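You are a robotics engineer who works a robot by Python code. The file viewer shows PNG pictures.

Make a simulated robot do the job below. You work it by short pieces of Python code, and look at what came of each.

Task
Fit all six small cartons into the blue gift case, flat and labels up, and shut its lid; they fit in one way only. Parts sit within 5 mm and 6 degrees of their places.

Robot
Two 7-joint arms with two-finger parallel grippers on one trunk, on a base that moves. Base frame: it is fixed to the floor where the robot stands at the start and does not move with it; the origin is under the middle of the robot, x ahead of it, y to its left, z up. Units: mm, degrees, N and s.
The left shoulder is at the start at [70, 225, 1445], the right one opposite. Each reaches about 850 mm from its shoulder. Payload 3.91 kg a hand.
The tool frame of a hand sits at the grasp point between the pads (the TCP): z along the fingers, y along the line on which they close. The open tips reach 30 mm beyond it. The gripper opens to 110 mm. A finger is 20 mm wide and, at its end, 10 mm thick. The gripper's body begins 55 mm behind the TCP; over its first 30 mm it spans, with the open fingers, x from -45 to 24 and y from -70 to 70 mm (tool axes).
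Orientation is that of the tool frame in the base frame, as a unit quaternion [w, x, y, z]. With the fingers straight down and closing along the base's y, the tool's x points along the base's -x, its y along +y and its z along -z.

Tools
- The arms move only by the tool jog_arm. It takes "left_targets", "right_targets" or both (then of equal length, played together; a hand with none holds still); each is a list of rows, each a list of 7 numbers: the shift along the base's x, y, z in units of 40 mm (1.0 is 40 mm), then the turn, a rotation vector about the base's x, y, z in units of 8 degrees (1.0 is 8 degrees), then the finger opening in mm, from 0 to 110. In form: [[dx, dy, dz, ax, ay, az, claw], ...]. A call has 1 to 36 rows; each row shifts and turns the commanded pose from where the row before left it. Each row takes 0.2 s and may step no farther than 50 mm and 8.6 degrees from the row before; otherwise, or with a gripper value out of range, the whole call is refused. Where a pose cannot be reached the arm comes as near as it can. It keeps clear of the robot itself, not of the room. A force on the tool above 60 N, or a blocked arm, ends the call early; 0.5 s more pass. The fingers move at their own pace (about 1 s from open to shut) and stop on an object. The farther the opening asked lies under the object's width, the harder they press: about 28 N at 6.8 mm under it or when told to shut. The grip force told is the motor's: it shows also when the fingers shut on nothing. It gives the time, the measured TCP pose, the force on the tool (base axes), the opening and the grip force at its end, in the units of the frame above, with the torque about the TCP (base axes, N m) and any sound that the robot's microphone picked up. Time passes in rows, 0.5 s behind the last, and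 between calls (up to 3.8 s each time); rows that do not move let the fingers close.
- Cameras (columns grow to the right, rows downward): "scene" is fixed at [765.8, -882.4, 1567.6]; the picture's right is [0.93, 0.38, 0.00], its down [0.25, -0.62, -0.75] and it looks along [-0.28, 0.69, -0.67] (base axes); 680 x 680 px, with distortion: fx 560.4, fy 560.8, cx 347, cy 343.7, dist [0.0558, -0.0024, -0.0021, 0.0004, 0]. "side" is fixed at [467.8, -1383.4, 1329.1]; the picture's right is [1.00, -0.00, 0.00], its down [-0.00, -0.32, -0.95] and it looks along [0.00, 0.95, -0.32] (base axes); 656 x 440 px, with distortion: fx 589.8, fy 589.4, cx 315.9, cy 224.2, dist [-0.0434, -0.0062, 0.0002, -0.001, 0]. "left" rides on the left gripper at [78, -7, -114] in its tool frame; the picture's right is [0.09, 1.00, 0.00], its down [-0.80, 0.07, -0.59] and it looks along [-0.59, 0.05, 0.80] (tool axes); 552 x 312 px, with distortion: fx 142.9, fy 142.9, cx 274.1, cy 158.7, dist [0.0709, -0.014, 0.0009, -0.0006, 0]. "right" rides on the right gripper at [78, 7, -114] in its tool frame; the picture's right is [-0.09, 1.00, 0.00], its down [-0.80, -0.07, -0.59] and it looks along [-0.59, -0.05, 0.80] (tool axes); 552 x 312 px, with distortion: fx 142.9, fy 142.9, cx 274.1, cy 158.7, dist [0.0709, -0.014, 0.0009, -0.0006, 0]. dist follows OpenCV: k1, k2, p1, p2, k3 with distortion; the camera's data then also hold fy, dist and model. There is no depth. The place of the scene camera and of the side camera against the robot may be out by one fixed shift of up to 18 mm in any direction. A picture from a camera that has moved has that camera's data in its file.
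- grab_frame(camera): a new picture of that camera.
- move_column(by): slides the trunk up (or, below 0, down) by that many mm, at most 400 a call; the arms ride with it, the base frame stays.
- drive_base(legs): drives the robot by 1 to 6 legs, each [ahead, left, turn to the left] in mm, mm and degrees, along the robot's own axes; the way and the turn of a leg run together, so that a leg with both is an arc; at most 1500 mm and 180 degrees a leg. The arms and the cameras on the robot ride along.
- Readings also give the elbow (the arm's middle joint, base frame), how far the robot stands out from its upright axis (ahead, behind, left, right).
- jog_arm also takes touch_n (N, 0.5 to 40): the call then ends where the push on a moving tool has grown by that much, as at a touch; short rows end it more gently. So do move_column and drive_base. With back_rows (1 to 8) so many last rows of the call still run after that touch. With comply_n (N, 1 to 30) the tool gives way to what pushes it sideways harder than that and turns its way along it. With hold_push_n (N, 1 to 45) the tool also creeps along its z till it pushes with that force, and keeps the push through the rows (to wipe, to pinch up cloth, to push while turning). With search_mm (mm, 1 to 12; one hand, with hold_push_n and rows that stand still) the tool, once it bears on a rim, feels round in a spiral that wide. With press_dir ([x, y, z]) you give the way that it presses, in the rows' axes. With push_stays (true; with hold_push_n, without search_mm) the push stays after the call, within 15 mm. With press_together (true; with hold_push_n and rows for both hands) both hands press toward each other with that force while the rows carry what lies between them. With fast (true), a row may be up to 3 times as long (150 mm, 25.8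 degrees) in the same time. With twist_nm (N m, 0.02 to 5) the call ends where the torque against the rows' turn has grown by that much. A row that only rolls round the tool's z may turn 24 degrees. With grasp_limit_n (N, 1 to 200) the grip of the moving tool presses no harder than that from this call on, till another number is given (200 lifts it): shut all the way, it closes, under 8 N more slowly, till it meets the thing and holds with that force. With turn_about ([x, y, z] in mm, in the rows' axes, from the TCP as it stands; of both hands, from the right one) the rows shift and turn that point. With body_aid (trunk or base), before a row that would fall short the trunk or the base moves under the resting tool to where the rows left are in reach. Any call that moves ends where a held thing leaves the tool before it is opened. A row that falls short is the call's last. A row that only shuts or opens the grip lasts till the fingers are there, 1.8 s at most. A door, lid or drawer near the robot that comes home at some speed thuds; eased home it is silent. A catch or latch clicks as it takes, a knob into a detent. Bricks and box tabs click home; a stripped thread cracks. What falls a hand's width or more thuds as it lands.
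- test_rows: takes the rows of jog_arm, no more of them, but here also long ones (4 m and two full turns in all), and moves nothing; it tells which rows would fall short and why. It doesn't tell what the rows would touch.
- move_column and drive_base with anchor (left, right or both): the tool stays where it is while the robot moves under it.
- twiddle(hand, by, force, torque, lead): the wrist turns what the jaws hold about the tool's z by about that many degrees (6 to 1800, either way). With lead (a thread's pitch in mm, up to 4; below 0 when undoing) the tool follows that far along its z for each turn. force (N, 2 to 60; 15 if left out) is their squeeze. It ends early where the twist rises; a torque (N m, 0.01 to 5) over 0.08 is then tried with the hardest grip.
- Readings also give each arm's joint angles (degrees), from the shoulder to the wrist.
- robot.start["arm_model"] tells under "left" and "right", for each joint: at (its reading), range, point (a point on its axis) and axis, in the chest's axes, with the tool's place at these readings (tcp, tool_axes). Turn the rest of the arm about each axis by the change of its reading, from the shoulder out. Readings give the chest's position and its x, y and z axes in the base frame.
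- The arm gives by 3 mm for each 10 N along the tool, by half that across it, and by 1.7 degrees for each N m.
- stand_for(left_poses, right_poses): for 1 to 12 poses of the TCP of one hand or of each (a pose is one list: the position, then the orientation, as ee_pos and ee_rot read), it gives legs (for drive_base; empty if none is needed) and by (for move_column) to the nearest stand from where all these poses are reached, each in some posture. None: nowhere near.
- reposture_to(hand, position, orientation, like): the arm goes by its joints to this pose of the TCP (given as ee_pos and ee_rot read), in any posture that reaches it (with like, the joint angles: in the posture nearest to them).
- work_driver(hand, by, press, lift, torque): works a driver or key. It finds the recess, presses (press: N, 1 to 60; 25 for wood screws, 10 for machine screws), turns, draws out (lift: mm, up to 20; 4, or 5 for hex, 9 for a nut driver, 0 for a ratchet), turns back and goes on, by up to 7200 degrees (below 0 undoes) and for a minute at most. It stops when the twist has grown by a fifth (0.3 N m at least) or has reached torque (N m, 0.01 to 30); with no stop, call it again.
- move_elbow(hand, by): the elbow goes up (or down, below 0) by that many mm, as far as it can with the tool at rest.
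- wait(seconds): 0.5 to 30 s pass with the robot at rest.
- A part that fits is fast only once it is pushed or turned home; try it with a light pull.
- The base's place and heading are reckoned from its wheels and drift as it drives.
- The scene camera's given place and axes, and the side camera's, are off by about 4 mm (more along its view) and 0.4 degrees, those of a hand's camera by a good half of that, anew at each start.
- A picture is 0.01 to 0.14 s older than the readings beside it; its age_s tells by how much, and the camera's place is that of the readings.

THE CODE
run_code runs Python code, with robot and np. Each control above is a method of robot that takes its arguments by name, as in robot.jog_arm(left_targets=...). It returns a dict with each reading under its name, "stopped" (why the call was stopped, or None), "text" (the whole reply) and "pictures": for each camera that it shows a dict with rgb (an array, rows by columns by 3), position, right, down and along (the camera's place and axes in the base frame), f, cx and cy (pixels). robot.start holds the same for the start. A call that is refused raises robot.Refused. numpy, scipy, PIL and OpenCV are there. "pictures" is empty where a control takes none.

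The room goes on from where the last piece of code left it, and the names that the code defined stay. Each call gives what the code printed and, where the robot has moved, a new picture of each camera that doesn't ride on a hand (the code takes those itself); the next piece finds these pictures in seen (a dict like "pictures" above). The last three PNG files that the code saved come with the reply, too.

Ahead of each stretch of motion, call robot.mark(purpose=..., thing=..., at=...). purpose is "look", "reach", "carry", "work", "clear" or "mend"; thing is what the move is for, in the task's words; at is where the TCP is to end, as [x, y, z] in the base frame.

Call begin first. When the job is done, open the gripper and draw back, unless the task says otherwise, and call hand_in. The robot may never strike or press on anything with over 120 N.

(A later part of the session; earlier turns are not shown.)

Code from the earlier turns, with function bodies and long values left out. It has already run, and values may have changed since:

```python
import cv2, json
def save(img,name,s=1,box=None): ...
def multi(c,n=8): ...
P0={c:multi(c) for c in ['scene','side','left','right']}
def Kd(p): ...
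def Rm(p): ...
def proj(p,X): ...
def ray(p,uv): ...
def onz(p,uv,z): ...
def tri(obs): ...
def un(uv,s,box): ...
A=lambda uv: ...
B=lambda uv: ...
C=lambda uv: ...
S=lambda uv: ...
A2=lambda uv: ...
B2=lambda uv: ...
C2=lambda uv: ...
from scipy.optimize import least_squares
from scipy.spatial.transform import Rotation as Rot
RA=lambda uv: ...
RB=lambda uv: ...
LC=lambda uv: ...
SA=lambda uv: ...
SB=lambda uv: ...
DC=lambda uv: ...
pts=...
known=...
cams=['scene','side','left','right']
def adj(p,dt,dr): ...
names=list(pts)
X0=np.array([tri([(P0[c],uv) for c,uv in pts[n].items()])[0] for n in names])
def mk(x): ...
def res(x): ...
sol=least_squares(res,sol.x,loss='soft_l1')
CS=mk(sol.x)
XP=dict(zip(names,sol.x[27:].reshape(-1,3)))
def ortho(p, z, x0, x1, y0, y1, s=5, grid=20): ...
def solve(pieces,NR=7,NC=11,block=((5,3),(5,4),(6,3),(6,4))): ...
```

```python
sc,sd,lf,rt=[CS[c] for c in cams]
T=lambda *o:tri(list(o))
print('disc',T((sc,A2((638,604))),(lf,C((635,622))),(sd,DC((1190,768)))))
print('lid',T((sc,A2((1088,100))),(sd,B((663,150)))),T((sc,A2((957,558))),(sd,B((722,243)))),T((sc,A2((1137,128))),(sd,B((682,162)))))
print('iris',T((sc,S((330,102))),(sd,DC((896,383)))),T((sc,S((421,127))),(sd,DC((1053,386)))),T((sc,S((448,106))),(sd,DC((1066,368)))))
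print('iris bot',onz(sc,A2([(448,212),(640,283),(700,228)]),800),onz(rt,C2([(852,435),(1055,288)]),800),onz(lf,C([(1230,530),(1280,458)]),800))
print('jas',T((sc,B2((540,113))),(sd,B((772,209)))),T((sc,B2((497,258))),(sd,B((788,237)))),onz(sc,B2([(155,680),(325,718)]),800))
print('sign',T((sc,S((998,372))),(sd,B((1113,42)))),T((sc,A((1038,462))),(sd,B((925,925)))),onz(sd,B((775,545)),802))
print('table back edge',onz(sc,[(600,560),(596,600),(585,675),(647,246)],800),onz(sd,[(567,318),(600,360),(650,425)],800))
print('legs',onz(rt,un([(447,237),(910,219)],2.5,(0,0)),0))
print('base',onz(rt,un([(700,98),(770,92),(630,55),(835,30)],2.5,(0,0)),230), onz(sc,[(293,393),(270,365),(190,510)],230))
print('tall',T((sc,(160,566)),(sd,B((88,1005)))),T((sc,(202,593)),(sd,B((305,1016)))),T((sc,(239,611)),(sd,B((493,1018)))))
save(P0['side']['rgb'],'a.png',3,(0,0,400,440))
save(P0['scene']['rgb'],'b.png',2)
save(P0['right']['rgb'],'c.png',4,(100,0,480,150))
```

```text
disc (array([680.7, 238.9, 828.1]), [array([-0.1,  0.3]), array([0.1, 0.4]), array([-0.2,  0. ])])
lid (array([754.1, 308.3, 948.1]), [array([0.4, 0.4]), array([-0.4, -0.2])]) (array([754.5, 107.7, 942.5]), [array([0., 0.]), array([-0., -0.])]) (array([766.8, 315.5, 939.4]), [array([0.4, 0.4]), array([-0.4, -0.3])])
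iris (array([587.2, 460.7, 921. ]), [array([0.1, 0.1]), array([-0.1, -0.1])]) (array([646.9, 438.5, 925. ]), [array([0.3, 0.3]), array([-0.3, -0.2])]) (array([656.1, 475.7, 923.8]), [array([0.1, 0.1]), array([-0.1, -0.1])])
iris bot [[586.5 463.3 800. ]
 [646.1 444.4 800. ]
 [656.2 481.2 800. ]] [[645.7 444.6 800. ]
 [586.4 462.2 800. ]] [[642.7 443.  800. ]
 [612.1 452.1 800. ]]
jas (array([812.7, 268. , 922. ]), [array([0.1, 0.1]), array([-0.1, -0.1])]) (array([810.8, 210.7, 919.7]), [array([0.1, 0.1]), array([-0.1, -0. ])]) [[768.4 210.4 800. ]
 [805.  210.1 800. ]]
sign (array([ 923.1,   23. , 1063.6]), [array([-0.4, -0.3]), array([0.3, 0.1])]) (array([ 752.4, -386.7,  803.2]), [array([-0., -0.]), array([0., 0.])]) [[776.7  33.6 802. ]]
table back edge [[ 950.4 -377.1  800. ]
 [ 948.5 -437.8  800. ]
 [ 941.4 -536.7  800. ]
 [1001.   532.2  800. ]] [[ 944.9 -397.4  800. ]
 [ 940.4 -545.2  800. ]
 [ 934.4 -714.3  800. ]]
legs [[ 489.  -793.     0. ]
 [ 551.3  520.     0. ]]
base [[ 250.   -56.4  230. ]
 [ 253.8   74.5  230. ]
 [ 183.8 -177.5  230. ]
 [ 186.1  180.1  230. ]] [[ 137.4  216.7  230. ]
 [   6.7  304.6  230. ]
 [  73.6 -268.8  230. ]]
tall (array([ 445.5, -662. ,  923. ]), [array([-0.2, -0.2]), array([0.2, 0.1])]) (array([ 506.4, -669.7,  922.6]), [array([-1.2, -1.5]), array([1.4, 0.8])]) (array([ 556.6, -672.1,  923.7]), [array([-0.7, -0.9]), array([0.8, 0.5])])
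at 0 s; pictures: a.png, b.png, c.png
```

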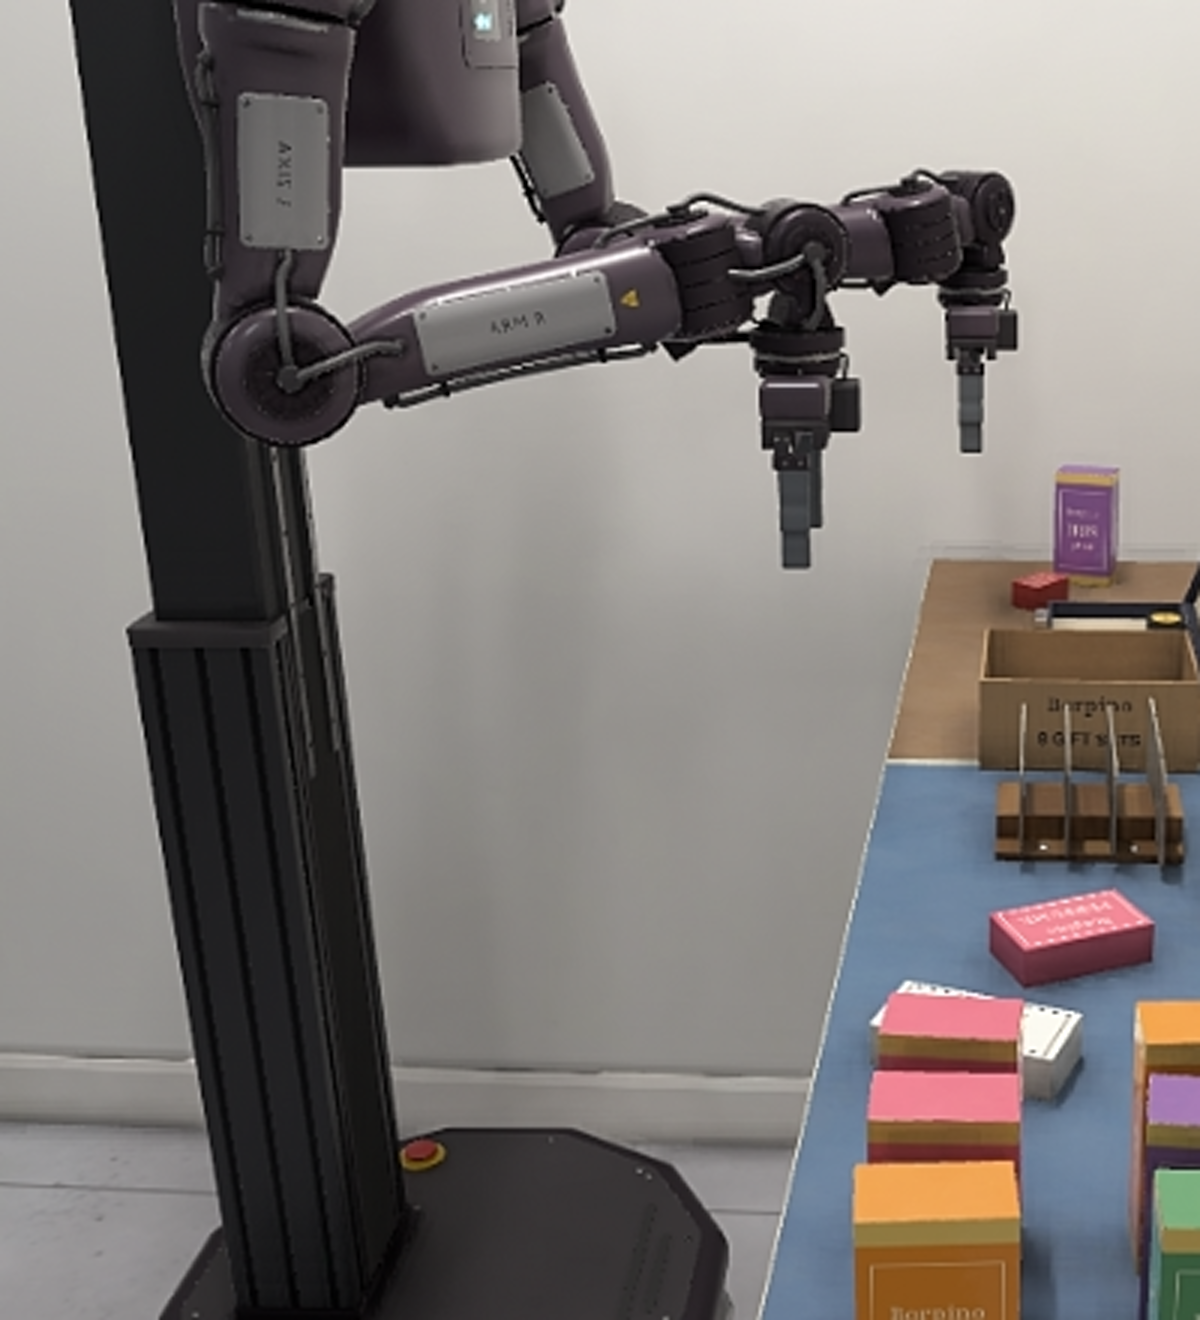

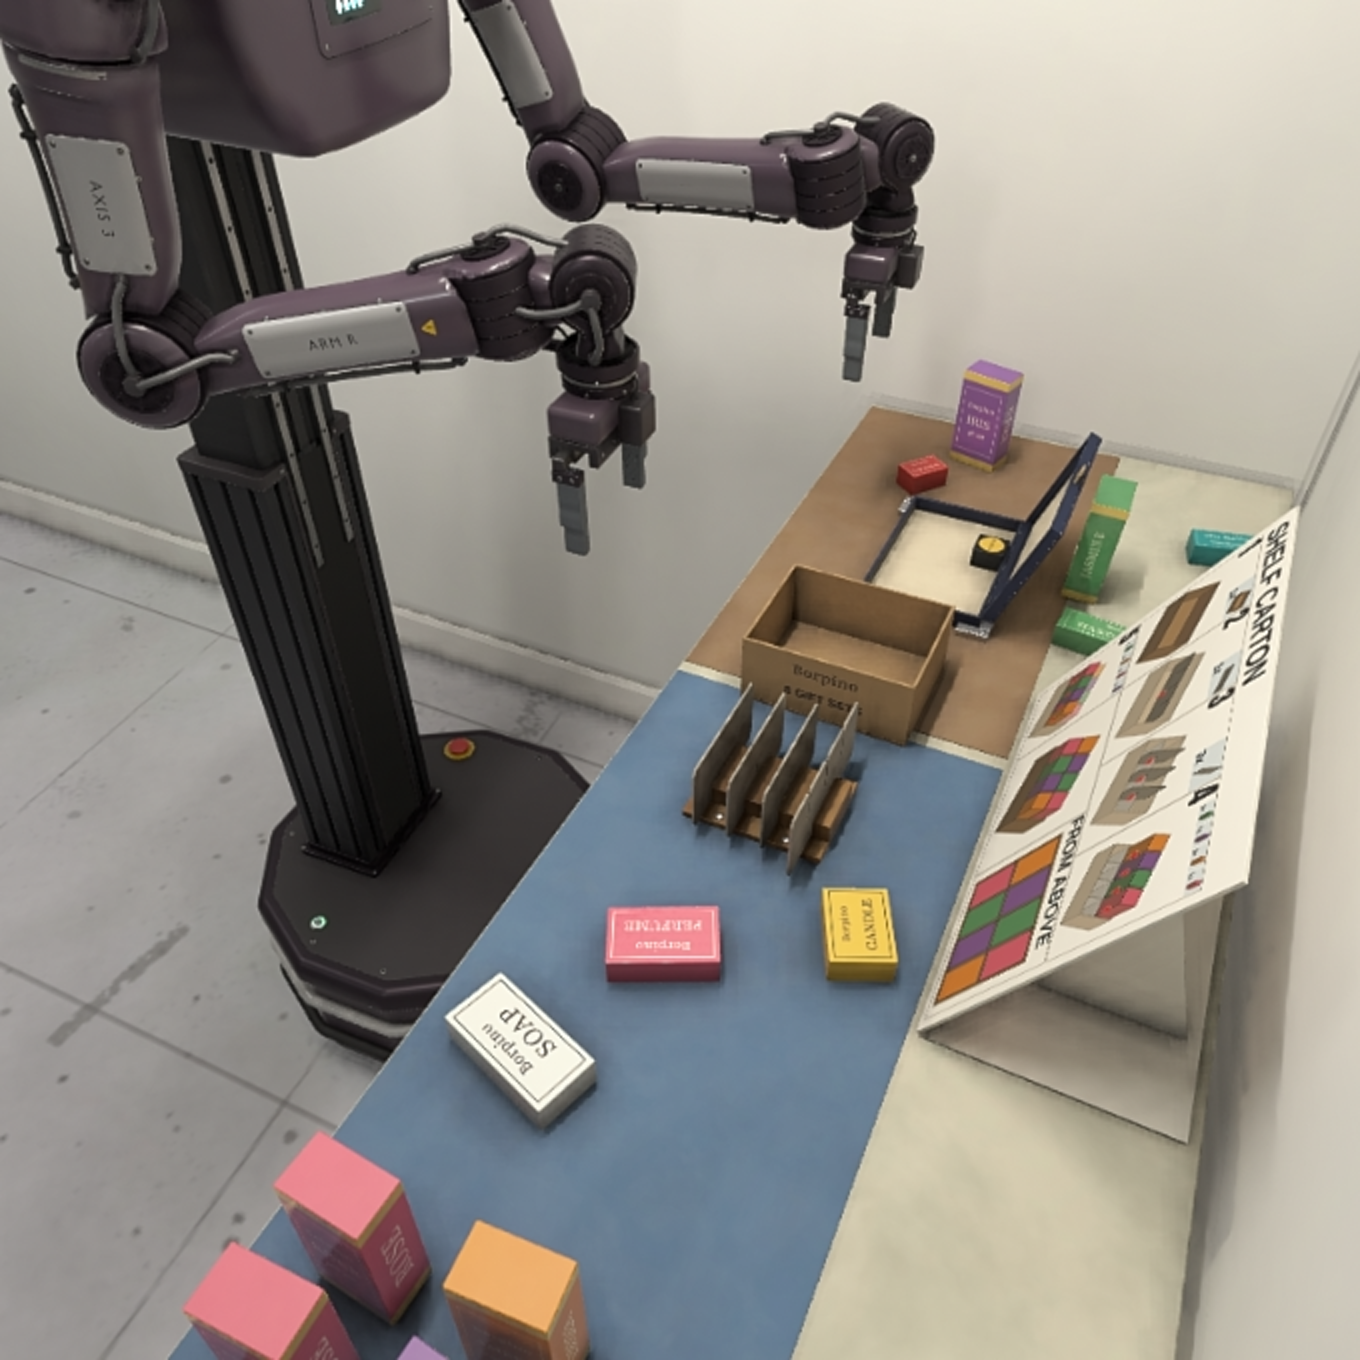

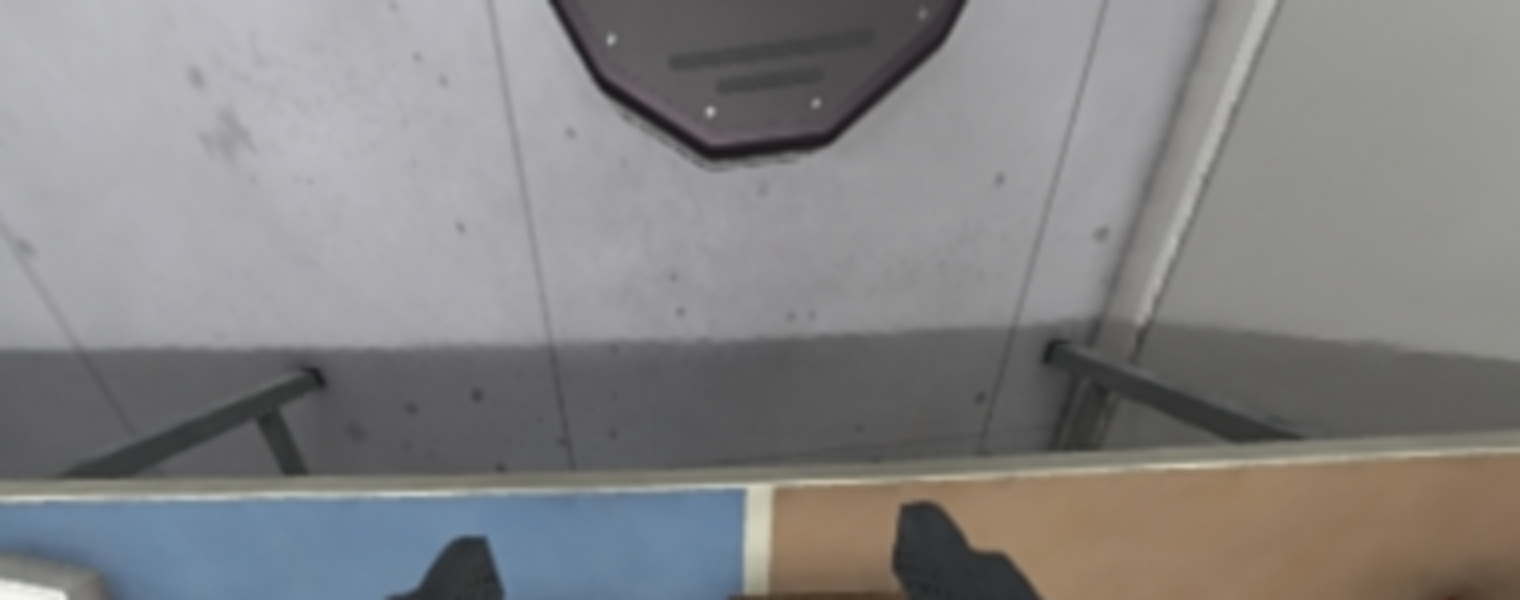

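```python
save(P0['scene']['rgb'],'a.png',12,(260,180,345,285))
save(P0['side']['rgb'],'b.png',12,(240,115,300,200))
im=np.hstack([cv2.resize(P0['scene']['rgb'][150:300,590:680],None,fx=6,fy=6,interpolation=cv2.INTER_CUBIC),cv2.resize(P0['side']['rgb'][60:210,430:520],None,fx=6,fy=6,interpolation=cv2.INTER_CUBIC)])
save(im,'c.png')
def l2t(p,uv,axis,val):
    v=ray(p,uv); t=(val-p['position'][axis])/v[:,axis]
    return p['position']+v*t[:,None]
# housing as seen by the hand camera, in tool frame (face x=+20..24)
pr=dict(position=np.array([78,7,-114.]),right=np.array([-0.0875,0.9961,0.0019]),down=np.array([-0.8026,-0.0693,-0.5925]),along=np.array([-0.5901,-0.0533,0.8056]),f=142.9,fy=142.9,cx=274.1,cy=158.7,dist=rt['dist'])
for xv in (19,22):
  print(l2t(pr,un([(218,745),(1153,715),(355,528),(1000,500),(362,548),(995,513)],2.5,(0,0)),0,xv))
print(l2t(pr,un([(555,335),(565,378),(812,318),(808,355)],2.5,(0,0)),2,30))
```

```text
[[  19.   -57.4 -100.4]
 [  19.    54.6  -99.8]
 [  19.   -64.1  -69.3]
 [  19.    58.1  -70.9]
 [  19.   -59.2  -73.9]
 [  19.    55.6  -73.5]]
[[  22.   -54.2 -101.1]
 [  22.    52.2 -100.5]
 [  22.   -60.5  -71.6]
 [  22.    55.5  -73.1]
 [  22.   -55.9  -75.9]
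 [  22.    53.1  -75.6]]
[[ 11.4 -56.9  30. ]
 [-11.  -59.1  30. ]
 [  9.8  54.6  30. ]
 [ -8.3  55.   30. ]]
at 0 s; pictures: a.png, b.png, c.png
```

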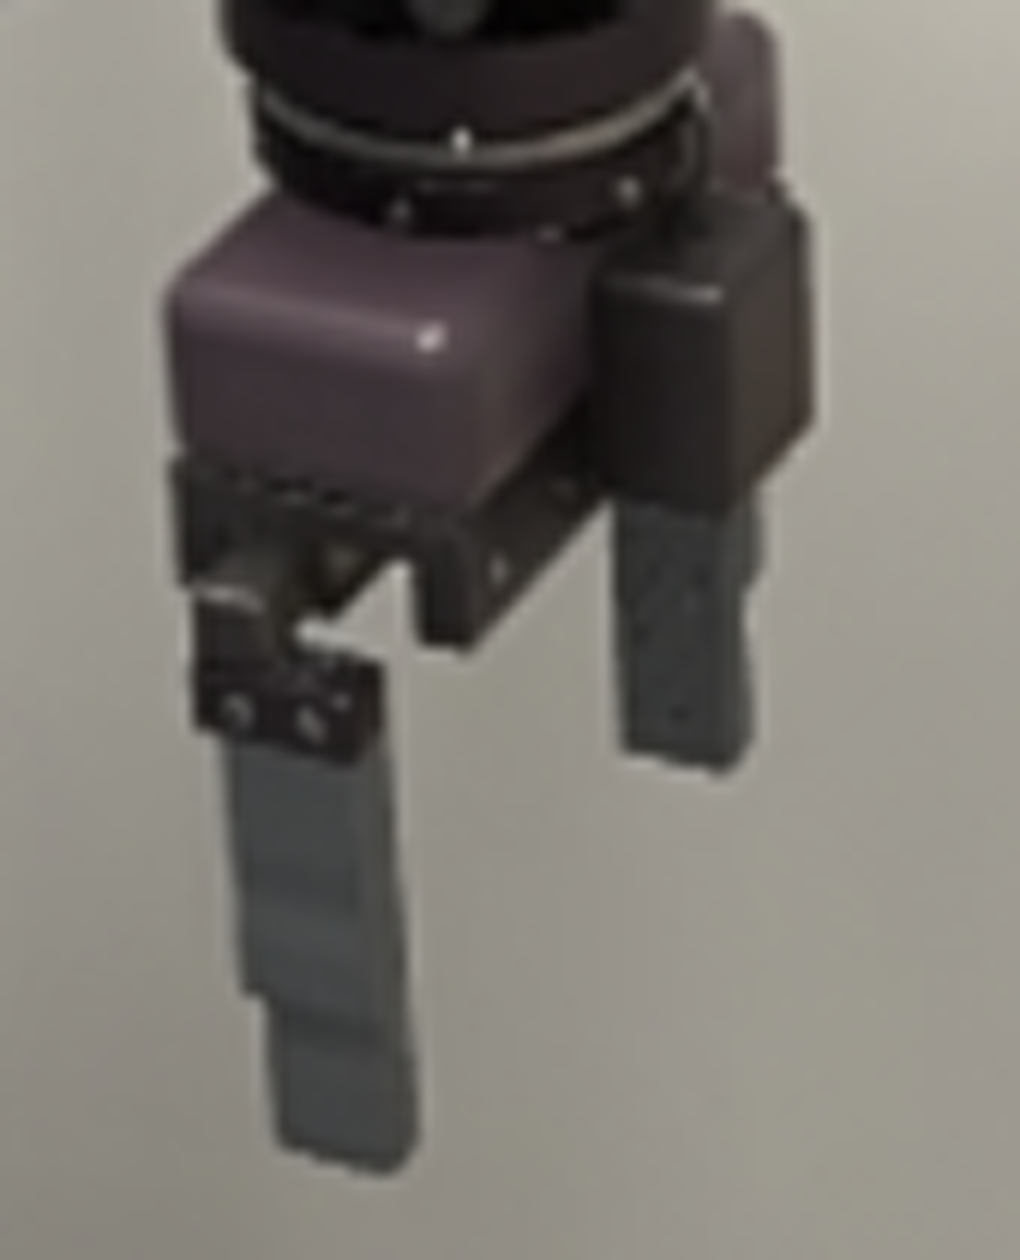

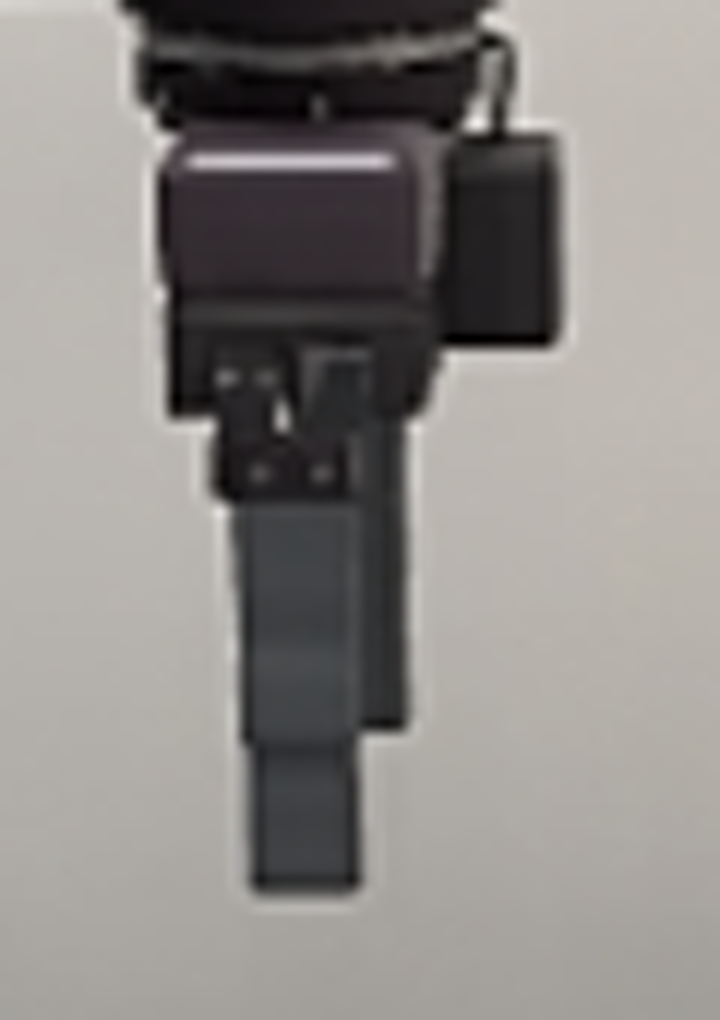

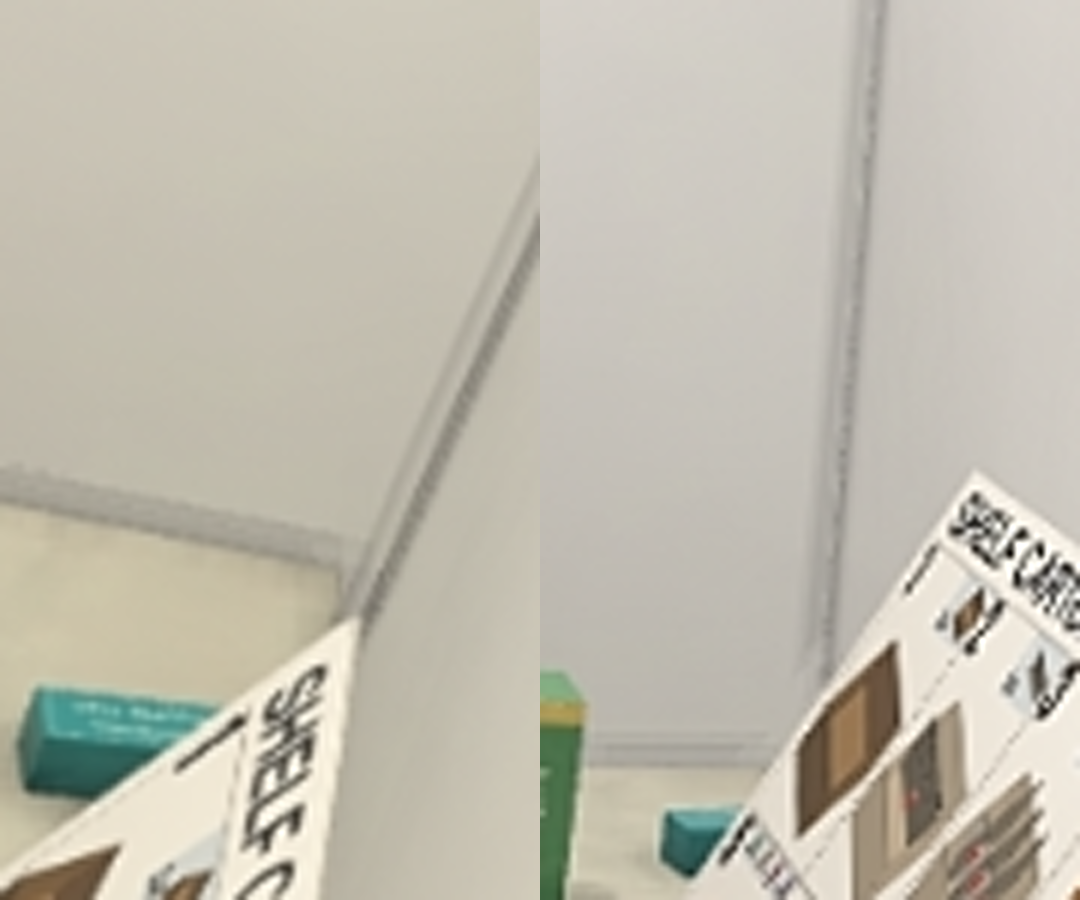

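```python
def vplane(p,uvs):
    v=ray(p,uvs); d=v[:,:2]/np.linalg.norm(v[:,:2],axis=1)[:,None]; return p['position'][:2],d.mean(0),d
o1,d1,_=vplane(sc,un([(372,605),(530,240)],6,(590,150))); o2,d2,_2=vplane(sd,un([(829-540,650),(877-540,20)],6,(430,60)))
t=np.linalg.solve(np.c_[d1,-d2],o2-o1); print('wall corner',o1+t[0]*d1, onz(sc,un([(338,567)],6,(590,150)),800))
AM=robot.start['arm_model']
def rotm(a,t):
    a=a/np.linalg.norm(a);K=np.array([[0,-a[2],a[1]],[a[2],0,-a[0]],[-a[1],a[0],0]]);return np.eye(3)+np.sin(t)*K+(1-np.cos(t))*K@K
def fk(h,q):
    m=AM[h];R=np.eye(3);t=np.zeros(3);pts=[];axs=[]
    for i in range(7):
        p=np.array(m['point'][i]);a=np.array(m['axis'][i])
        pts.append(R@p+t);axs.append(R@a)
        Ri=rotm(a,np.radians(q[i]-m['at'][i])); t=t+R@(p-Ri@p); R=R@Ri
    return R@np.array(m['tcp'])+t,R@np.array(m['tool_axes']).T,np.array(pts),np.array(axs)
R0=np.diag([-1.,1,-1])
def Rz(d): return Rot.from_euler('z',d,degrees=True).as_matrix()
def Rt(psi,lean=0): # lean>0: top of hand toward the side away from the camera
    return Rz(psi)@Rot.from_euler('y',lean,degrees=True).as_matrix()@R0
def quat(R):
    x,y,z,w=Rot.from_matrix(R).as_quat(); return [w,x,y,z]
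def ik(h,p,R,q0,chest):
    lo,hi=np.array(AM[h]['range']).T
    def f(q):
        a,b,_,_=fk(h,q); return np.r_[(a+chest-p),Rot.from_matrix(b@R.T).as_rotvec()*300,(q-q0)*0.01]
    s=least_squares(f,np.clip(q0,lo+3.1,hi-3.1),bounds=(lo+3,hi-3)); return s.x,np.linalg.norm(s.fun[:6])
O=np.array([577.3,315.]);YAW=-2.7
def cw(u,v,z=None):
    a=np.radians(YAW);p=O+u*np.array([np.cos(a),np.sin(a)])+v*np.array([np.sin(a),-np.cos(a)])
    return p if z is None else np.r_[p,z]
LP=[('Rp',[567,381,845],-41),('Rs',cw(72,81,850),-3),('Th',[915,345,990],-79.5),('Tp',[921,345,849],-79.5),('Ts',cw(108,126,863),-3),('Gh',[840,123,1010],-9),('Gp',[845,121,847],-9),('Gs',cw(73,180,852),-3)]
RP=[('Pp',[547,-395,849],23),('Ps',cw(45,135,863),-3),('Wp',[486,-518,847],-21),('Ws',cw(27,46,852),87),('Yp',[686,-327,849],-68.5),('Ys',cw(90,27,863),-3),('Yh',cw(90,27,980),-3)]
print(robot.stand_for(left_poses=[list(map(float,p))+quat(Rt(s)) for n,p,s in LP],right_poses=[list(map(float,p))+quat(Rt(s)) for n,p,s in RP]))
for bx,by,dz in [(280,50,-100),(300,50,-120),(320,60,-100)]:
    ch=np.array([4.5+bx,1+by,1445.8+dz]); print(bx,by,dz)
    for h,L in [('left',LP),('right',RP)]:
        q=np.array(AM[h]['at'])
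        for n,p,s in L:
            q,e=ik(h,np.array(p,float),Rt(s),np.array(AM[h]['at']),ch); print('  ',n,q.round(0),round(e,1),(fk(h,q)[2][3]+ch).round(0))
```

```text
wall corner [1016.1  543.9] [[998.4 540.8 800. ]]
{'stopped': None, 'text': 'legs: None\nby: None', 'legs': None, 'by': None, 'pictures': {}}
280 50 -100
   Rp [-24.  -9.  16. 113.  31. -88. -90.] 0.0 [ 248.  236. 1066.]
   Rs [ -8.   7. -24. 102.  61. -93. -40.] 0.0 [ 325.  303. 1048.]
   Th [  41.    5.    2.   59.   11. -101.  -96.] 0.0 [ 561.  301. 1134.]
   Tp [ 47.   5.   5.  26.   3. -74. -89.] 0.0 [ 584.  301. 1159.]
   Ts [  1.   7. -32.  96.  61. -97. -32.] 0.0 [ 372.  299. 1047.]
   Gh [  33.   -3.  -29.   76.   38. -112.  -19.] 0.0 [ 530.  249. 1107.]
   Gp [ 30. -16. -12.  49.  41. -80. -31.] 0.0 [ 514.  190. 1109.]
   Gs [ -1.   6. -42.  97.  66. -95. -26.] 0.0 [ 362.  294. 1046.]
   Pp [ -8. -13.  55. 106. -29. -91. -50.] 0.0 [ 320. -125. 1051.]
   Ps [  7. -10. -55.  80.  13. -93.  46.] 0.0 [ 399. -108. 1057.]
   Wp [ -0.  -2.  72.  93. -18. -92. -33.] 0.0 [ 357. -185. 1046.]
   Ws [ 14. -20. -57.  63. -16. -86. -12.] 9.6 [ 430.  -56. 1081.]
   Yp [ -2.   0.  20.  94.  18. -92.  31.] 0.0 [ 359. -182. 1046.]
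   Ys [ 21. -20. -52.  58. -28. -81.  85.] 39.9 [ 463.  -57. 1093.]
   Yh [  19.  -20.  -59.   78.   18. -102.   46.] 47.3 [ 452.  -56. 1089.]
300 50 -120
   Rp [-28.  -8.  15. 119.  35. -90. -93.] 0.0 [ 248.  238. 1054.]
   Rs [-11.  13. -28. 109.  62. -97. -35.] 0.0 [ 334.  333. 1034.]
   Th [  37.    6.    1.   68.   14. -106.  -97.] 0.0 [ 567.  305. 1101.]
   Tp [ 38.   4.   6.  45.   6. -83. -92.] 0.0 [ 570.  296. 1102.]
   Ts [  -1.   12.  -36.  103.   60. -101.  -26.] 0.0 [ 384.  328. 1031.]
   Gh [  26.   -8.  -16.   86.    0. -112.    9.] 10.7 [ 518.  227. 1069.]
   Gp [ 26. -13. -19.  59.  48. -86. -34.] 0.0 [ 516.  201. 1074.]
   Gs [ -1.  13. -48. 104.  63. -99. -18.] 0.0 [ 380.  326. 1030.]
   Pp [ -9. -16.  57. 112. -23. -94. -59.] 0.0 [ 338. -107. 1035.]
   Ps [  6.  -8. -58.  86.  12. -96.  49.] 0.0 [ 414. -118. 1034.]
   Wp [  0.  -3.  75.  98. -14. -95. -40.] 0.0 [ 377. -176. 1025.]
   Ws [ 11. -20. -59.  68.  -8. -90. -18.] 3.7 [ 436.  -56. 1058.]
   Yp [ -6.  -0.  20. 100.  20. -96.  29.] 0.0 [ 360. -182. 1026.]
   Ys [ 17. -20. -54.  65. -16. -87.  75.] 34.6 [ 462.  -57. 1065.]
   Yh [  21.  -20.  -63.   81.   27. -107.   42.] 42.2 [ 477.  -55. 1072.]
320 60 -100
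   Rp [-31. -14.  17. 119.  29. -85. -92.] 0.0 [ 257.  218. 1085.]
   Rs [-14.   9. -28. 108.  64. -92. -38.] 0.0 [ 334.  325. 1054.]
   Th [  32.    5.    0.   73.   15. -106.  -97.] 0.0 [ 566.  312. 1104.]
   Tp [ 33.   3.   6.  50.   6. -83. -92.] 0.0 [ 570.  301. 1106.]
   Ts [ -4.  11. -37. 103.  63. -97. -28.] 0.0 [ 386.  328. 1049.]
   Gh [  22.   -8.  -18.   89.    0. -112.   11.] 3.3 [ 520.  239. 1079.]
   Gp [ 22. -14. -19.  60.  48. -84. -33.] 0.0 [ 519.  206. 1087.]
   Gs [ -4.  10. -49. 102.  68. -94. -21.] 0.0 [ 384.  324. 1048.]
   Pp [ -8. -16.  63. 109. -31. -91. -56.] 0.0 [ 360.  -97. 1055.]
   Ps [  4.  -5. -60.  88.  13. -94.  49.] 0.0 [ 420. -123. 1050.]
   Wp [  0.  -2.  79.  94. -20. -92. -38.] 0.0 [ 395. -173. 1045.]
   Ws [ 11. -18. -60.  67. -19. -88.  -7.] 0.0 [ 453.  -55. 1073.]
   Yp [ -8.  -3.  24. 100.  17. -92.  27.] 0.0 [ 370. -159. 1046.]
   Ys [ 16. -20. -55.  63. -17. -86.  78.] 20.9 [ 478.  -47. 1084.]
   Yh [  18.  -20.  -63.   80.   22. -105.   46.] 26.4 [ 484.  -45. 1086.]
at 0 s; pictures: scene, side
```

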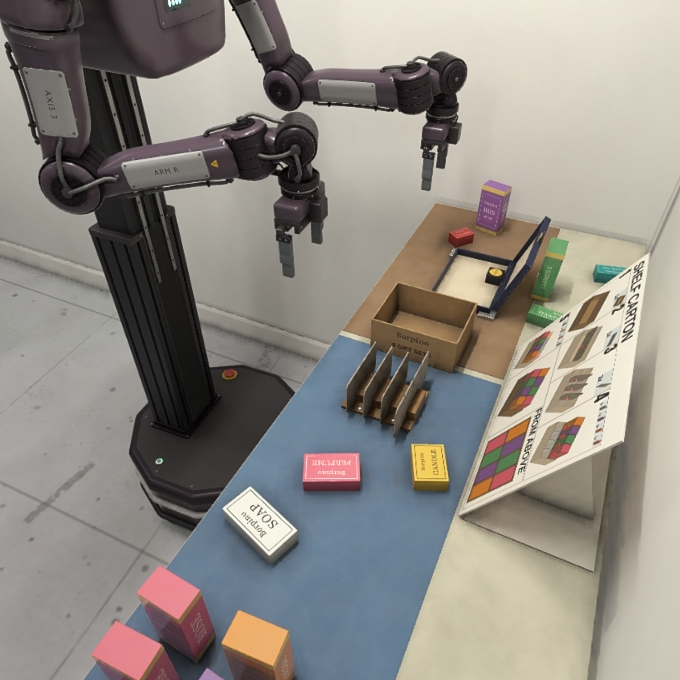

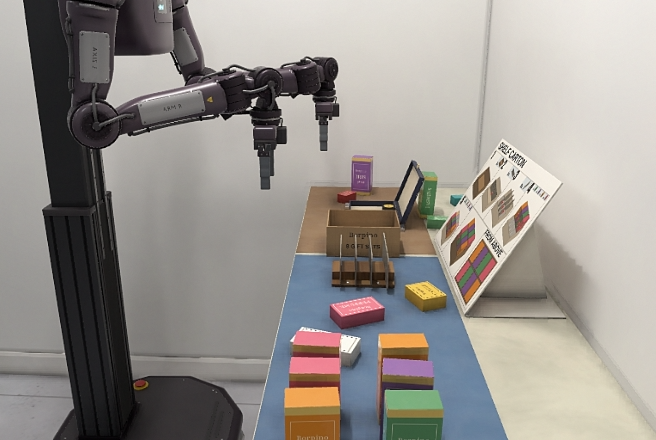

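```python
print('chest',T((sc,(155,77)),(sd,(166,54))), l2t(sd,[(174,30),(174,48),(140,55)],1,0), l2t(sc,[(224,40),(155,78),(130,65)],2,1265))
def boxd(p,lo,hi): return np.linalg.norm(np.maximum(0,np.maximum(lo-p,p-hi)),axis=-1)
CH_lo=np.array([-60,-115,-190.]);CH_hi=np.array([160,115,60.])
def clear(h,q):
    _,_,P_,_=fk(h,q)
    seg=np.vstack([np.linspace(P_[2],P_[3],6),np.linspace(P_[3],P_[5],8)])
    return boxd(seg,CH_lo,CH_hi).min()
def ik2(h,p,R,chest,hd=0,q0=None):
    lo,hi=np.array(AM[h]['range']).T; Rh=Rz(hd); pc=Rh.T@(p-chest); Rc=Rh.T@R
    q0=np.array(AM[h]['at']) if q0 is None else q0
    def f(q):
        a,b,_,_=fk(h,q); m=np.minimum(q-lo,hi-q)
        return np.r_[(a-pc),Rot.from_matrix(b@Rc.T).as_rotvec()*300,np.maximum(0,25-m)*0.03,max(0,80-clear(h,q))*0.03,(q-q0)*0.001]
    s=least_squares(f,np.clip(q0,lo+.1,hi-.1),bounds=(lo,hi)); q=s.x
    return q,np.linalg.norm(s.fun[:6]),np.minimum(q-lo,hi-q).min(),clear(h,q)
for bx,by,hd,dz in [(300,130,0,-90),(300,160,0,-90),(320,150,0,-70),(320,120,8,-80),(280,150,0,-110)]:
    ch=np.array([4.5+bx,1+by,1445.8+dz]); print(bx,by,hd,dz)
    for h,L in [('left',LP),('right',RP)]:
        for n,p,s in L:
            q,e,m,c=ik2(h,np.array(p,float),Rt(s),ch,hd); print('  ',n,q.round(0),round(e,1),round(m),round(c),(Rz(hd)@fk(h,q)[2][3]+ch).round(0))
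```

```text
chest (array([ 164.1, -145.6, 1276.6]), [array([4.7, 7. ]), array([-3. , -4.7])]) [[ 156.1    0.  1312.9]
 [ 153.3    0.  1273.9]
 [  74.8    0.  1259.2]] [[  98.   145.5 1265. ]
 [ 115.1  -94.4 1265. ]
 [  37.5  -56.5 1265. ]]
300 130 0 -90
   Rp [-34.  -4.   2. 118.  21. -83. -66.] 0.0 19 93 [ 219.  333. 1097.]
   Rs [ -8.   6. -36. 100.  55. -91. -22.] 0.0 24 119 [ 345.  377. 1057.]
   Th [  35.   -0.   -4.   67.   11. -102.  -87.] 0.0 13 109 [ 560.  354. 1123.]
   Tp [ 39.   2.  -3.  38. -13. -77. -66.] 0.0 25 112 [ 576.  363. 1137.]
   Ts [ -3.   3. -36.  97.  29. -93.   4.] 0.0 22 115 [ 374.  362. 1056.]
   Gh [  35.  -10.  -38.   70.   46. -110.  -16.] 0.0 5 74 [ 552.  292. 1125.]
   Gp [ 44.  -8. -36.  33. -53. -66.  73.] 0.0 15 87 [ 589.  303. 1157.]
   Gs [ -0.   2. -50.  92.  50. -91.  -3.] 0.0 24 108 [ 382.  349. 1056.]
   Pp [  -1.    0.   48.   91.   59.  -91. -130.] 0.0 23 111 [ 379. -111. 1056.]
   Ps [ -2.   2. -49.  95.   6. -93.  47.] 0.0 22 111 [ 376.  -91. 1055.]
   Wp [  2.  13.  78.  75. -27. -88. -31.] 0.0 27 131 [ 383. -181. 1068.]
   Ws [  5.  -8. -56.  80.  -7. -90. -23.] 0.0 15 73 [ 410.  -36. 1064.]
   Yp [  2.   2.  33.  87.  18. -90.  18.] 0.0 25 113 [ 399. -114. 1057.]
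   Ys [ 14. -15. -48.  68. -16. -89.  69.] 0.0 8 46 [ 452.   -2. 1082.]
   Yh [  19.  -15.  -59.   83.   30. -108.   35.] 0.0 7 45 [ 473.   -0. 1090.]
300 160 0 -90
   Rp [-35.   0.  -6. 118.  23. -83. -59.] 0.0 23 110 [ 217.  386. 1098.]
   Rs [ -5.   5. -41.  98.  54. -91. -16.] 0.0 24 118 [ 358.  401. 1056.]
   Th [  36.   -2.   -8.   66.   16. -102.  -88.] 0.0 13 104 [ 562.  374. 1125.]
   Tp [ 41.   1.  -7.  35. -23. -75. -53.] 0.0 24 111 [ 584.  390. 1145.]
   Ts [  0.   2. -40.  93.  31. -93.   6.] 0.0 22 109 [ 388.  381. 1056.]
   Gh [  37.  -14.  -40.   65.   50. -108.  -18.] 0.0 7 63 [ 558.  300. 1137.]
   Gp [ 47. -13. -36.  27. -47. -65.  70.] 0.0 10 75 [ 593.  309. 1170.]
   Gs [ -0.   1. -49.  91.  27. -91.  19.] 0.0 24 105 [ 384.  374. 1056.]
   Pp [  -0.    0.   56.   90.   29.  -90. -108.] 0.0 23 112 [ 381.  -84. 1056.]
   Ps [ -5.   5. -46.  99.   4. -93.  44.] 0.0 22 112 [ 361.  -76. 1056.]
   Wp [  2.  19.  78.  67. -28. -86. -29.] 0.0 29 141 [ 384. -182. 1080.]
   Ws [  3.  -4. -54.  86.  -4. -91. -29.] 0.0 19 89 [ 397.  -28. 1059.]
   Yp [  5.   4.  38.  84.  10. -90.  21.] 0.0 25 117 [ 411.  -96. 1060.]
   Ys [ 10. -11. -47.  75. -11. -90.  62.] 0.0 12 62 [ 436.    8. 1072.]
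   Yh [  18.  -10.  -60.   89.   33. -110.   31.] 0.0 5 63 [ 472.    5. 1082.]
320 150 0 -70
   Rp [-38.   1.   4. 116. -17. -78. -26.] 0.0 24 111 [ 221.  384. 1128.]
   Rs [-11.   3. -38.  98.  59. -85. -24.] 0.0 25 113 [ 352.  378. 1078.]
   Th [  31.   -1.   -7.   71.   15. -102.  -87.] 0.0 13 106 [ 561.  369. 1129.]
   Tp [ 35.   2.  -5.  41. -18. -76. -58.] 0.0 25 112 [ 581.  381. 1144.]
   Ts [ -3.   2. -42.  92.  45. -89.  -6.] 0.0 25 109 [ 392.  370. 1076.]
   Gh [  34.  -11.  -43.   69.   55. -109.  -21.] 0.0 6 67 [ 566.  304. 1142.]
   Gp [ 41.  -9. -38.  34. -48. -65.  71.] 0.0 14 80 [ 597.  315. 1167.]
   Gs [ -3.   1. -50.  91.  35. -87.  11.] 0.0 24 107 [ 386.  368. 1076.]
   Pp [   4.   -1.   57.   86.   57.  -85. -137.] 0.0 22 110 [ 423.  -89. 1077.]
   Ps [ -5.   6. -51.  97.  12. -90.  42.] 0.0 25 120 [ 377.  -90. 1076.]
   Wp [ -1.  18.  80.  66. -33. -83. -26.] 0.0 32 138 [ 390. -186. 1096.]
   Ws [  3.  -4. -56.  82. -12. -87. -18.] 0.0 19 90 [ 418.  -38. 1079.]
   Yp [  1.   1.  41.  85.  -4. -87.  32.] 0.0 24 113 [ 412.  -96. 1077.]
   Ys [ 10. -11. -49.  72. -18. -87.  71.] 0.0 12 63 [ 456.   -3. 1091.]
   Yh [  14.  -10.  -60.   89.   27. -106.   37.] 0.0 9 63 [ 473.   -4. 1096.]
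320 120 8 -80
   Rp [-33.   0.   0. 115.  -2. -82. -47.] 0.0 23 109 [ 216.  333. 1102.]
   Rs [ -6.   4. -41.  96.  59. -88. -29.] 0.0 25 115 [ 340.  355. 1066.]
   Th [  38.   -5.  -11.   61.   16. -100.  -92.] 0.0 15 94 [ 559.  349. 1142.]
   Tp [ 46.  -3. -10.  25. -16. -71. -63.] 0.0 20 101 [ 590.  363. 1174.]
   Ts [ -1.   1. -43.  92.  37. -91.  -4.] 0.0 24 108 [ 372.  348. 1066.]
   Gh [  37.  -17.  -46.   62.   60. -109.  -30.] 0.0 6 53 [ 554.  278. 1150.]
   Gp [ 45. -15. -41.  27. -46. -63.  65.] 0.0 8 65 [ 584.  291. 1176.]
   Gs [ -2.   1. -52.  91.  33. -89.   8.] 0.0 24 107 [ 364.  344. 1066.]
   Pp [  -0.   -4.   65.   93.   60.  -88. -140.] 0.0 19 104 [ 427.  -89. 1065.]
   Ps [ -6.   7. -49. 100.  11. -91.  49.] 0.0 24 117 [ 408. -115. 1066.]
   Wp [ -3.  12.  93.  75. -31. -86. -33.] 0.0 29 129 [ 419. -175. 1077.]
   Ws [  3.  -4. -54.  84.  -8. -89. -17.] 0.0 19 90 [ 443.  -54. 1069.]
   Yp [  2.  -1.  40.  88.  59. -88. -23.] 0.0 22 110 [ 448. -100. 1067.]
   Ys [ 10. -10. -46.  75. -14. -89.  72.] 0.0 13 67 [ 475.  -19. 1080.]
   Yh [  16.   -9.  -58.   90.   31. -109.   40.] 0.0 6 68 [ 505.  -18. 1087.]
280 150 0 -110
   Rp [-29.   4.  -9. 118.  42. -88. -73.] 0.0 26 115 [ 223.  392. 1064.]
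   Rs [ -8.   6. -31. 103.  19. -94.  10.] 0.0 21 118 [ 328.  396. 1037.]
   Th [  41.   -1.   -7.   61.   15. -103.  -89.] 0.0 12 105 [ 562.  365. 1123.]
   Tp [ 47.   1.  -6.  30. -21. -75. -56.] 0.0 24 111 [ 582.  380. 1145.]
   Ts [  1.   1. -35.  95.  18. -96.  14.] 0.0 19 108 [ 374.  370. 1037.]
   Gh [  40.  -14.  -35.   64.   41. -109.  -13.] 0.0 6 65 [ 547.  291. 1125.]
   Gp [ 48. -12. -31.  26. -46. -68.  65.] 0.0 11 77 [ 580.  300. 1157.]
   Gs [  1.   1. -46.  93.  23. -94.  20.] 0.0 21 106 [ 373.  365. 1037.]
   Pp [ -1.   0.  54.  94.  18. -94. -95.] 0.0 21 111 [ 356.  -93. 1036.]
   Ps [ -2.   2. -44.  99.   2. -96.  45.] 0.0 19 105 [ 356.  -71. 1035.]
   Wp [  4.  17.  76.  73. -26. -90. -30.] 0.0 25 137 [ 375. -182. 1056.]
   Ws [  5.  -7. -54.  84.   2. -93. -35.] 0.0 16 78 [ 389.  -23. 1042.]
   Yp [  6.   5.  34.  85.  11. -93.  23.] 0.0 22 119 [ 398. -112. 1041.]
   Ys [ 13. -14. -46.  73.  -7. -92.  58.] 0.0 9 50 [ 429.   13. 1059.]
   Yh [  24.  -13.  -60.   84.   40. -112.   25.] 0.0 3 52 [ 475.   10. 1076.]
at 0 s; pictures: none, as the robot has not moved
```

```python
pl=lambda L,ns:[list(map(float,p))+quat(Rt(s)) for n,p,s in L if n in ns]
for ln,rn in [(['Tp'],[]),(['Rp','Rs','Tp','Ts'],[]),(['Rp','Rs','Tp','Ts','Gp','Gs','Th'],[]),([],['Pp','Ps']),([],['Wp','Ws']),([],['Yp','Ys']),([],['Pp','Ps','Wp','Ws','Yp','Ys'])]:
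    kw={}
    if ln: kw['left_poses']=pl(LP,ln)
    if rn: kw['right_poses']=pl(RP,rn)
    print(ln,rn,robot.stand_for(**kw)['text'].replace('\n',' '))
```

```text
['Tp'] [] legs: [[375.0, 75.0, 0.0]] by: -200.0
['Rp', 'Rs', 'Tp', 'Ts'] [] legs: [[375.0, 75.0, 0.0]] by: -200.0
['Rp', 'Rs', 'Tp', 'Ts', 'Gp', 'Gs', 'Th'] [] legs: [[375.0, 0.0, 0.0]] by: -200.0
[] ['Pp', 'Ps'] legs: [[150.0, 75.0, 0.0]] by: -300.0
[] ['Wp', 'Ws'] legs: [[150.0, 150.0, 0.0]] by: -300.0
[] ['Yp', 'Ys'] legs: [[225.0, 150.0, 0.0]] by: -300.0
[] ['Pp', 'Ps', 'Wp', 'Ws', 'Yp', 'Ys'] legs: [[225.0, 150.0, 0.0]] by: -200.0
at 0 s; pictures: scene, side
```

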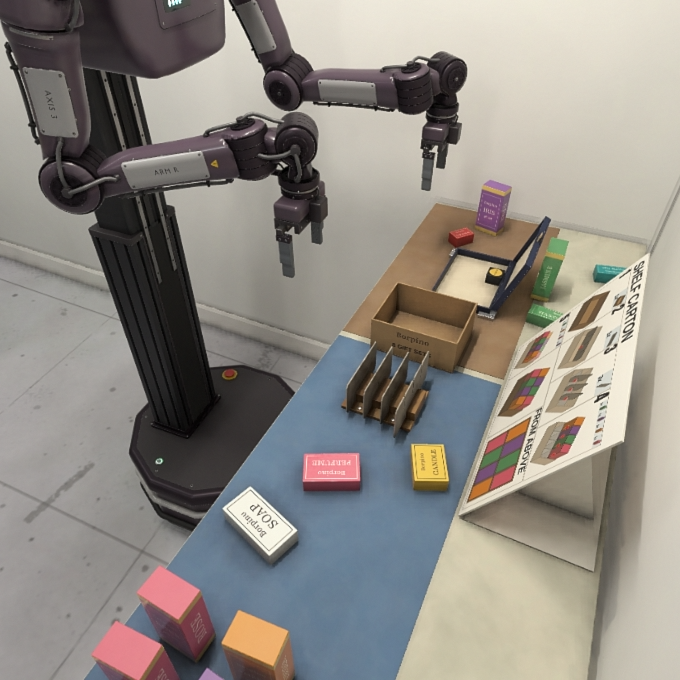

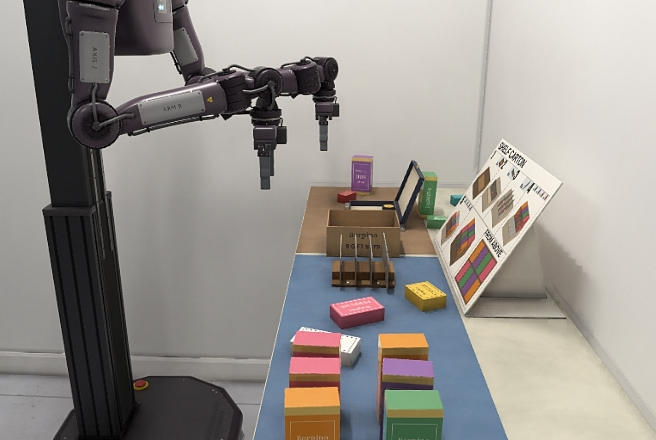

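```python
ST=dict(robot.start)
def q2R(q): return Rot.from_quat([q[1],q[2],q[3],q[0]]).as_matrix()
def pose(h): return np.array(ST[h+'_ee_pos'],float),q2R(ST[h+'_ee_rot'])
def longrows(h,L,off,claw=80):
    p,R=pose(h);rows=[]
    for n,q,s in L:
        q=np.array(q,float)-off;R2=Rt(*s) if isinstance(s,tuple) else Rt(s)
        rows.append(list((q-p)/40)+list(np.degrees(Rot.from_matrix(R2@R.T).as_rotvec())/8)+[claw]);p,R=q,R2
    return [[float(x) for x in r] for r in rows]
LL=[('a',[560,375,930],-41),('Rp',[567,381,845],-41),('b',[567,381,900],-41),('b',cw(72,81,900),-3),('Rs',cw(72,81,850),-3),('c',[660,300,1000],-20),('Th',[915,345,1000],-79.5),('Tp',[921,345,849],-79.5),('Th',[915,345,1010],-79.5),('c',[680,230,1010],-3),('Ts',cw(108,126,863),-3),('c',[680,180,1000],-3),('Gh',[840,123,1000],-9),('Gp',[845,121,847],-9),('Gh',[840,123,1010],-9),('c',cw(73,180,1010),-3),('Gs',cw(73,180,852),-3)]
RL=[('a',[547,-395,980],23),('Pp',[547,-395,849],23),('a',[547,-395,970],23),('a',[560,-100,970],10),('a',cw(45,135,950),-3),('Ps',cw(45,135,863),-3),('a',cw(45,135,950),-3),('a',[560,-100,970],10),('a',[486,-518,950],-21),('Wp',[486,-518,847],-21),('a',[500,-400,970],0),('a',[560,-100,970],40),('a',cw(27,46,950),87),('Ws',cw(27,46,852),87),('a',cw(27,46,950),87),('a',[560,-100,970],10),('a',[686,-327,950],-68.5),('Yp',[686,-327,849],-68.5),('a',[686,-327,970],-68.5),('a',[600,-50,970],-30),('a',cw(90,27,930),-3),('Ys',cw(90,27,863),-3)]
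for off in [(350,140,-100),(330,150,-80),(370,150,-70)]:
    off=np.array(off,float)
    print(off)
    print('L',robot.test_rows(left_targets=longrows('left',LL,off))['text'])
    print('R',robot.test_rows(right_targets=longrows('right',RL[:15],off))['text'])
    print('R',robot.test_rows(right_targets=longrows('right',RL[15:],off))['text'])
```

```text
[ 350.  140. -100.]
L left hand would fall short: row 4, 6, 7, 8, 9, 10, 11, 12, 13, 14, 15, 16, 17 (row 4: the arm would meet the robot's body; short by 89.0 mm and 20.0 degrees; another posture of the arm reaches the last pose; with body_aid the robot looks for a place from which the rows are in reach)
R right hand would fall short: row 1, 2, 3, 4, 5, 8, 9, 10, 11, 12, 13, 14, 15 (row 1: the arm would meet the robot's body; short by 428.0 mm and 20.0 degrees; another posture of the arm reaches the last pose; with body_aid the robot looks for a place from which the rows are in reach)
R right hand would fall short: row 1, 2, 3, 4, 5, 6, 7 (row 1: the arm would meet the robot's body; short by 152.0 mm and 7.0 degrees; another posture of the arm reaches the last pose; with body_aid the robot looks for a place from which the rows are in reach)
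[330. 150. -80.]
L left hand would fall short: row 4, 6, 7, 8, 9, 10, 13, 14, 15, 16, 17 (row 4: the arm would meet the robot's body; short by 78.0 mm and 17.0 degrees; the last pose is in reach with the trunk moved by -100.0 mm; with body_aid the robot looks for a place from which the rows are in reach)
R right hand would fall short: row 1, 2, 3, 4, 5, 8, 9, 10, 11, 12, 13, 14, 15 (row 1: the arm would meet the robot's body; short by 429.0 mm and 20.0 degrees; another posture of the arm reaches the last pose; with body_aid the robot looks for a place from which the rows are in reach)
R right hand would fall short: row 1, 2, 3, 5, 6, 7 (row 1: the arm would meet the robot's body; short by 145.0 mm and 7.0 degrees; another posture of the arm reaches the last pose; with body_aid the robot looks for a place from which the rows are in reach)
[370. 150. -70.]
L left hand would fall short: row 2, 6, 7, 8, 9, 10, 13, 14, 15, 16, 17 (row 2: the arm would meet the robot's body; short by 30.0 mm and 0.0 degrees; another posture of the arm reaches the last pose; with body_aid the robot looks for a place from which the rows are in reach)
R right hand would fall short: row 1, 2, 3, 4, 5, 8, 13, 14, 15 (row 1: the arm would meet the robot's body; short by 428.0 mm and 20.0 degrees; another posture of the arm reaches the last pose; with body_aid the robot looks for a place from which the rows are in reach)
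R right hand would fall short: row 1, 2, 3, 4, 5, 6, 7 (row 1: the arm would meet the robot's body; short by 122.0 mm and 5.0 degrees; another posture of the arm reaches the last pose; with body_aid the robot looks for a place from which the rows are in reach)
at 0 s; pictures: scene, side
```

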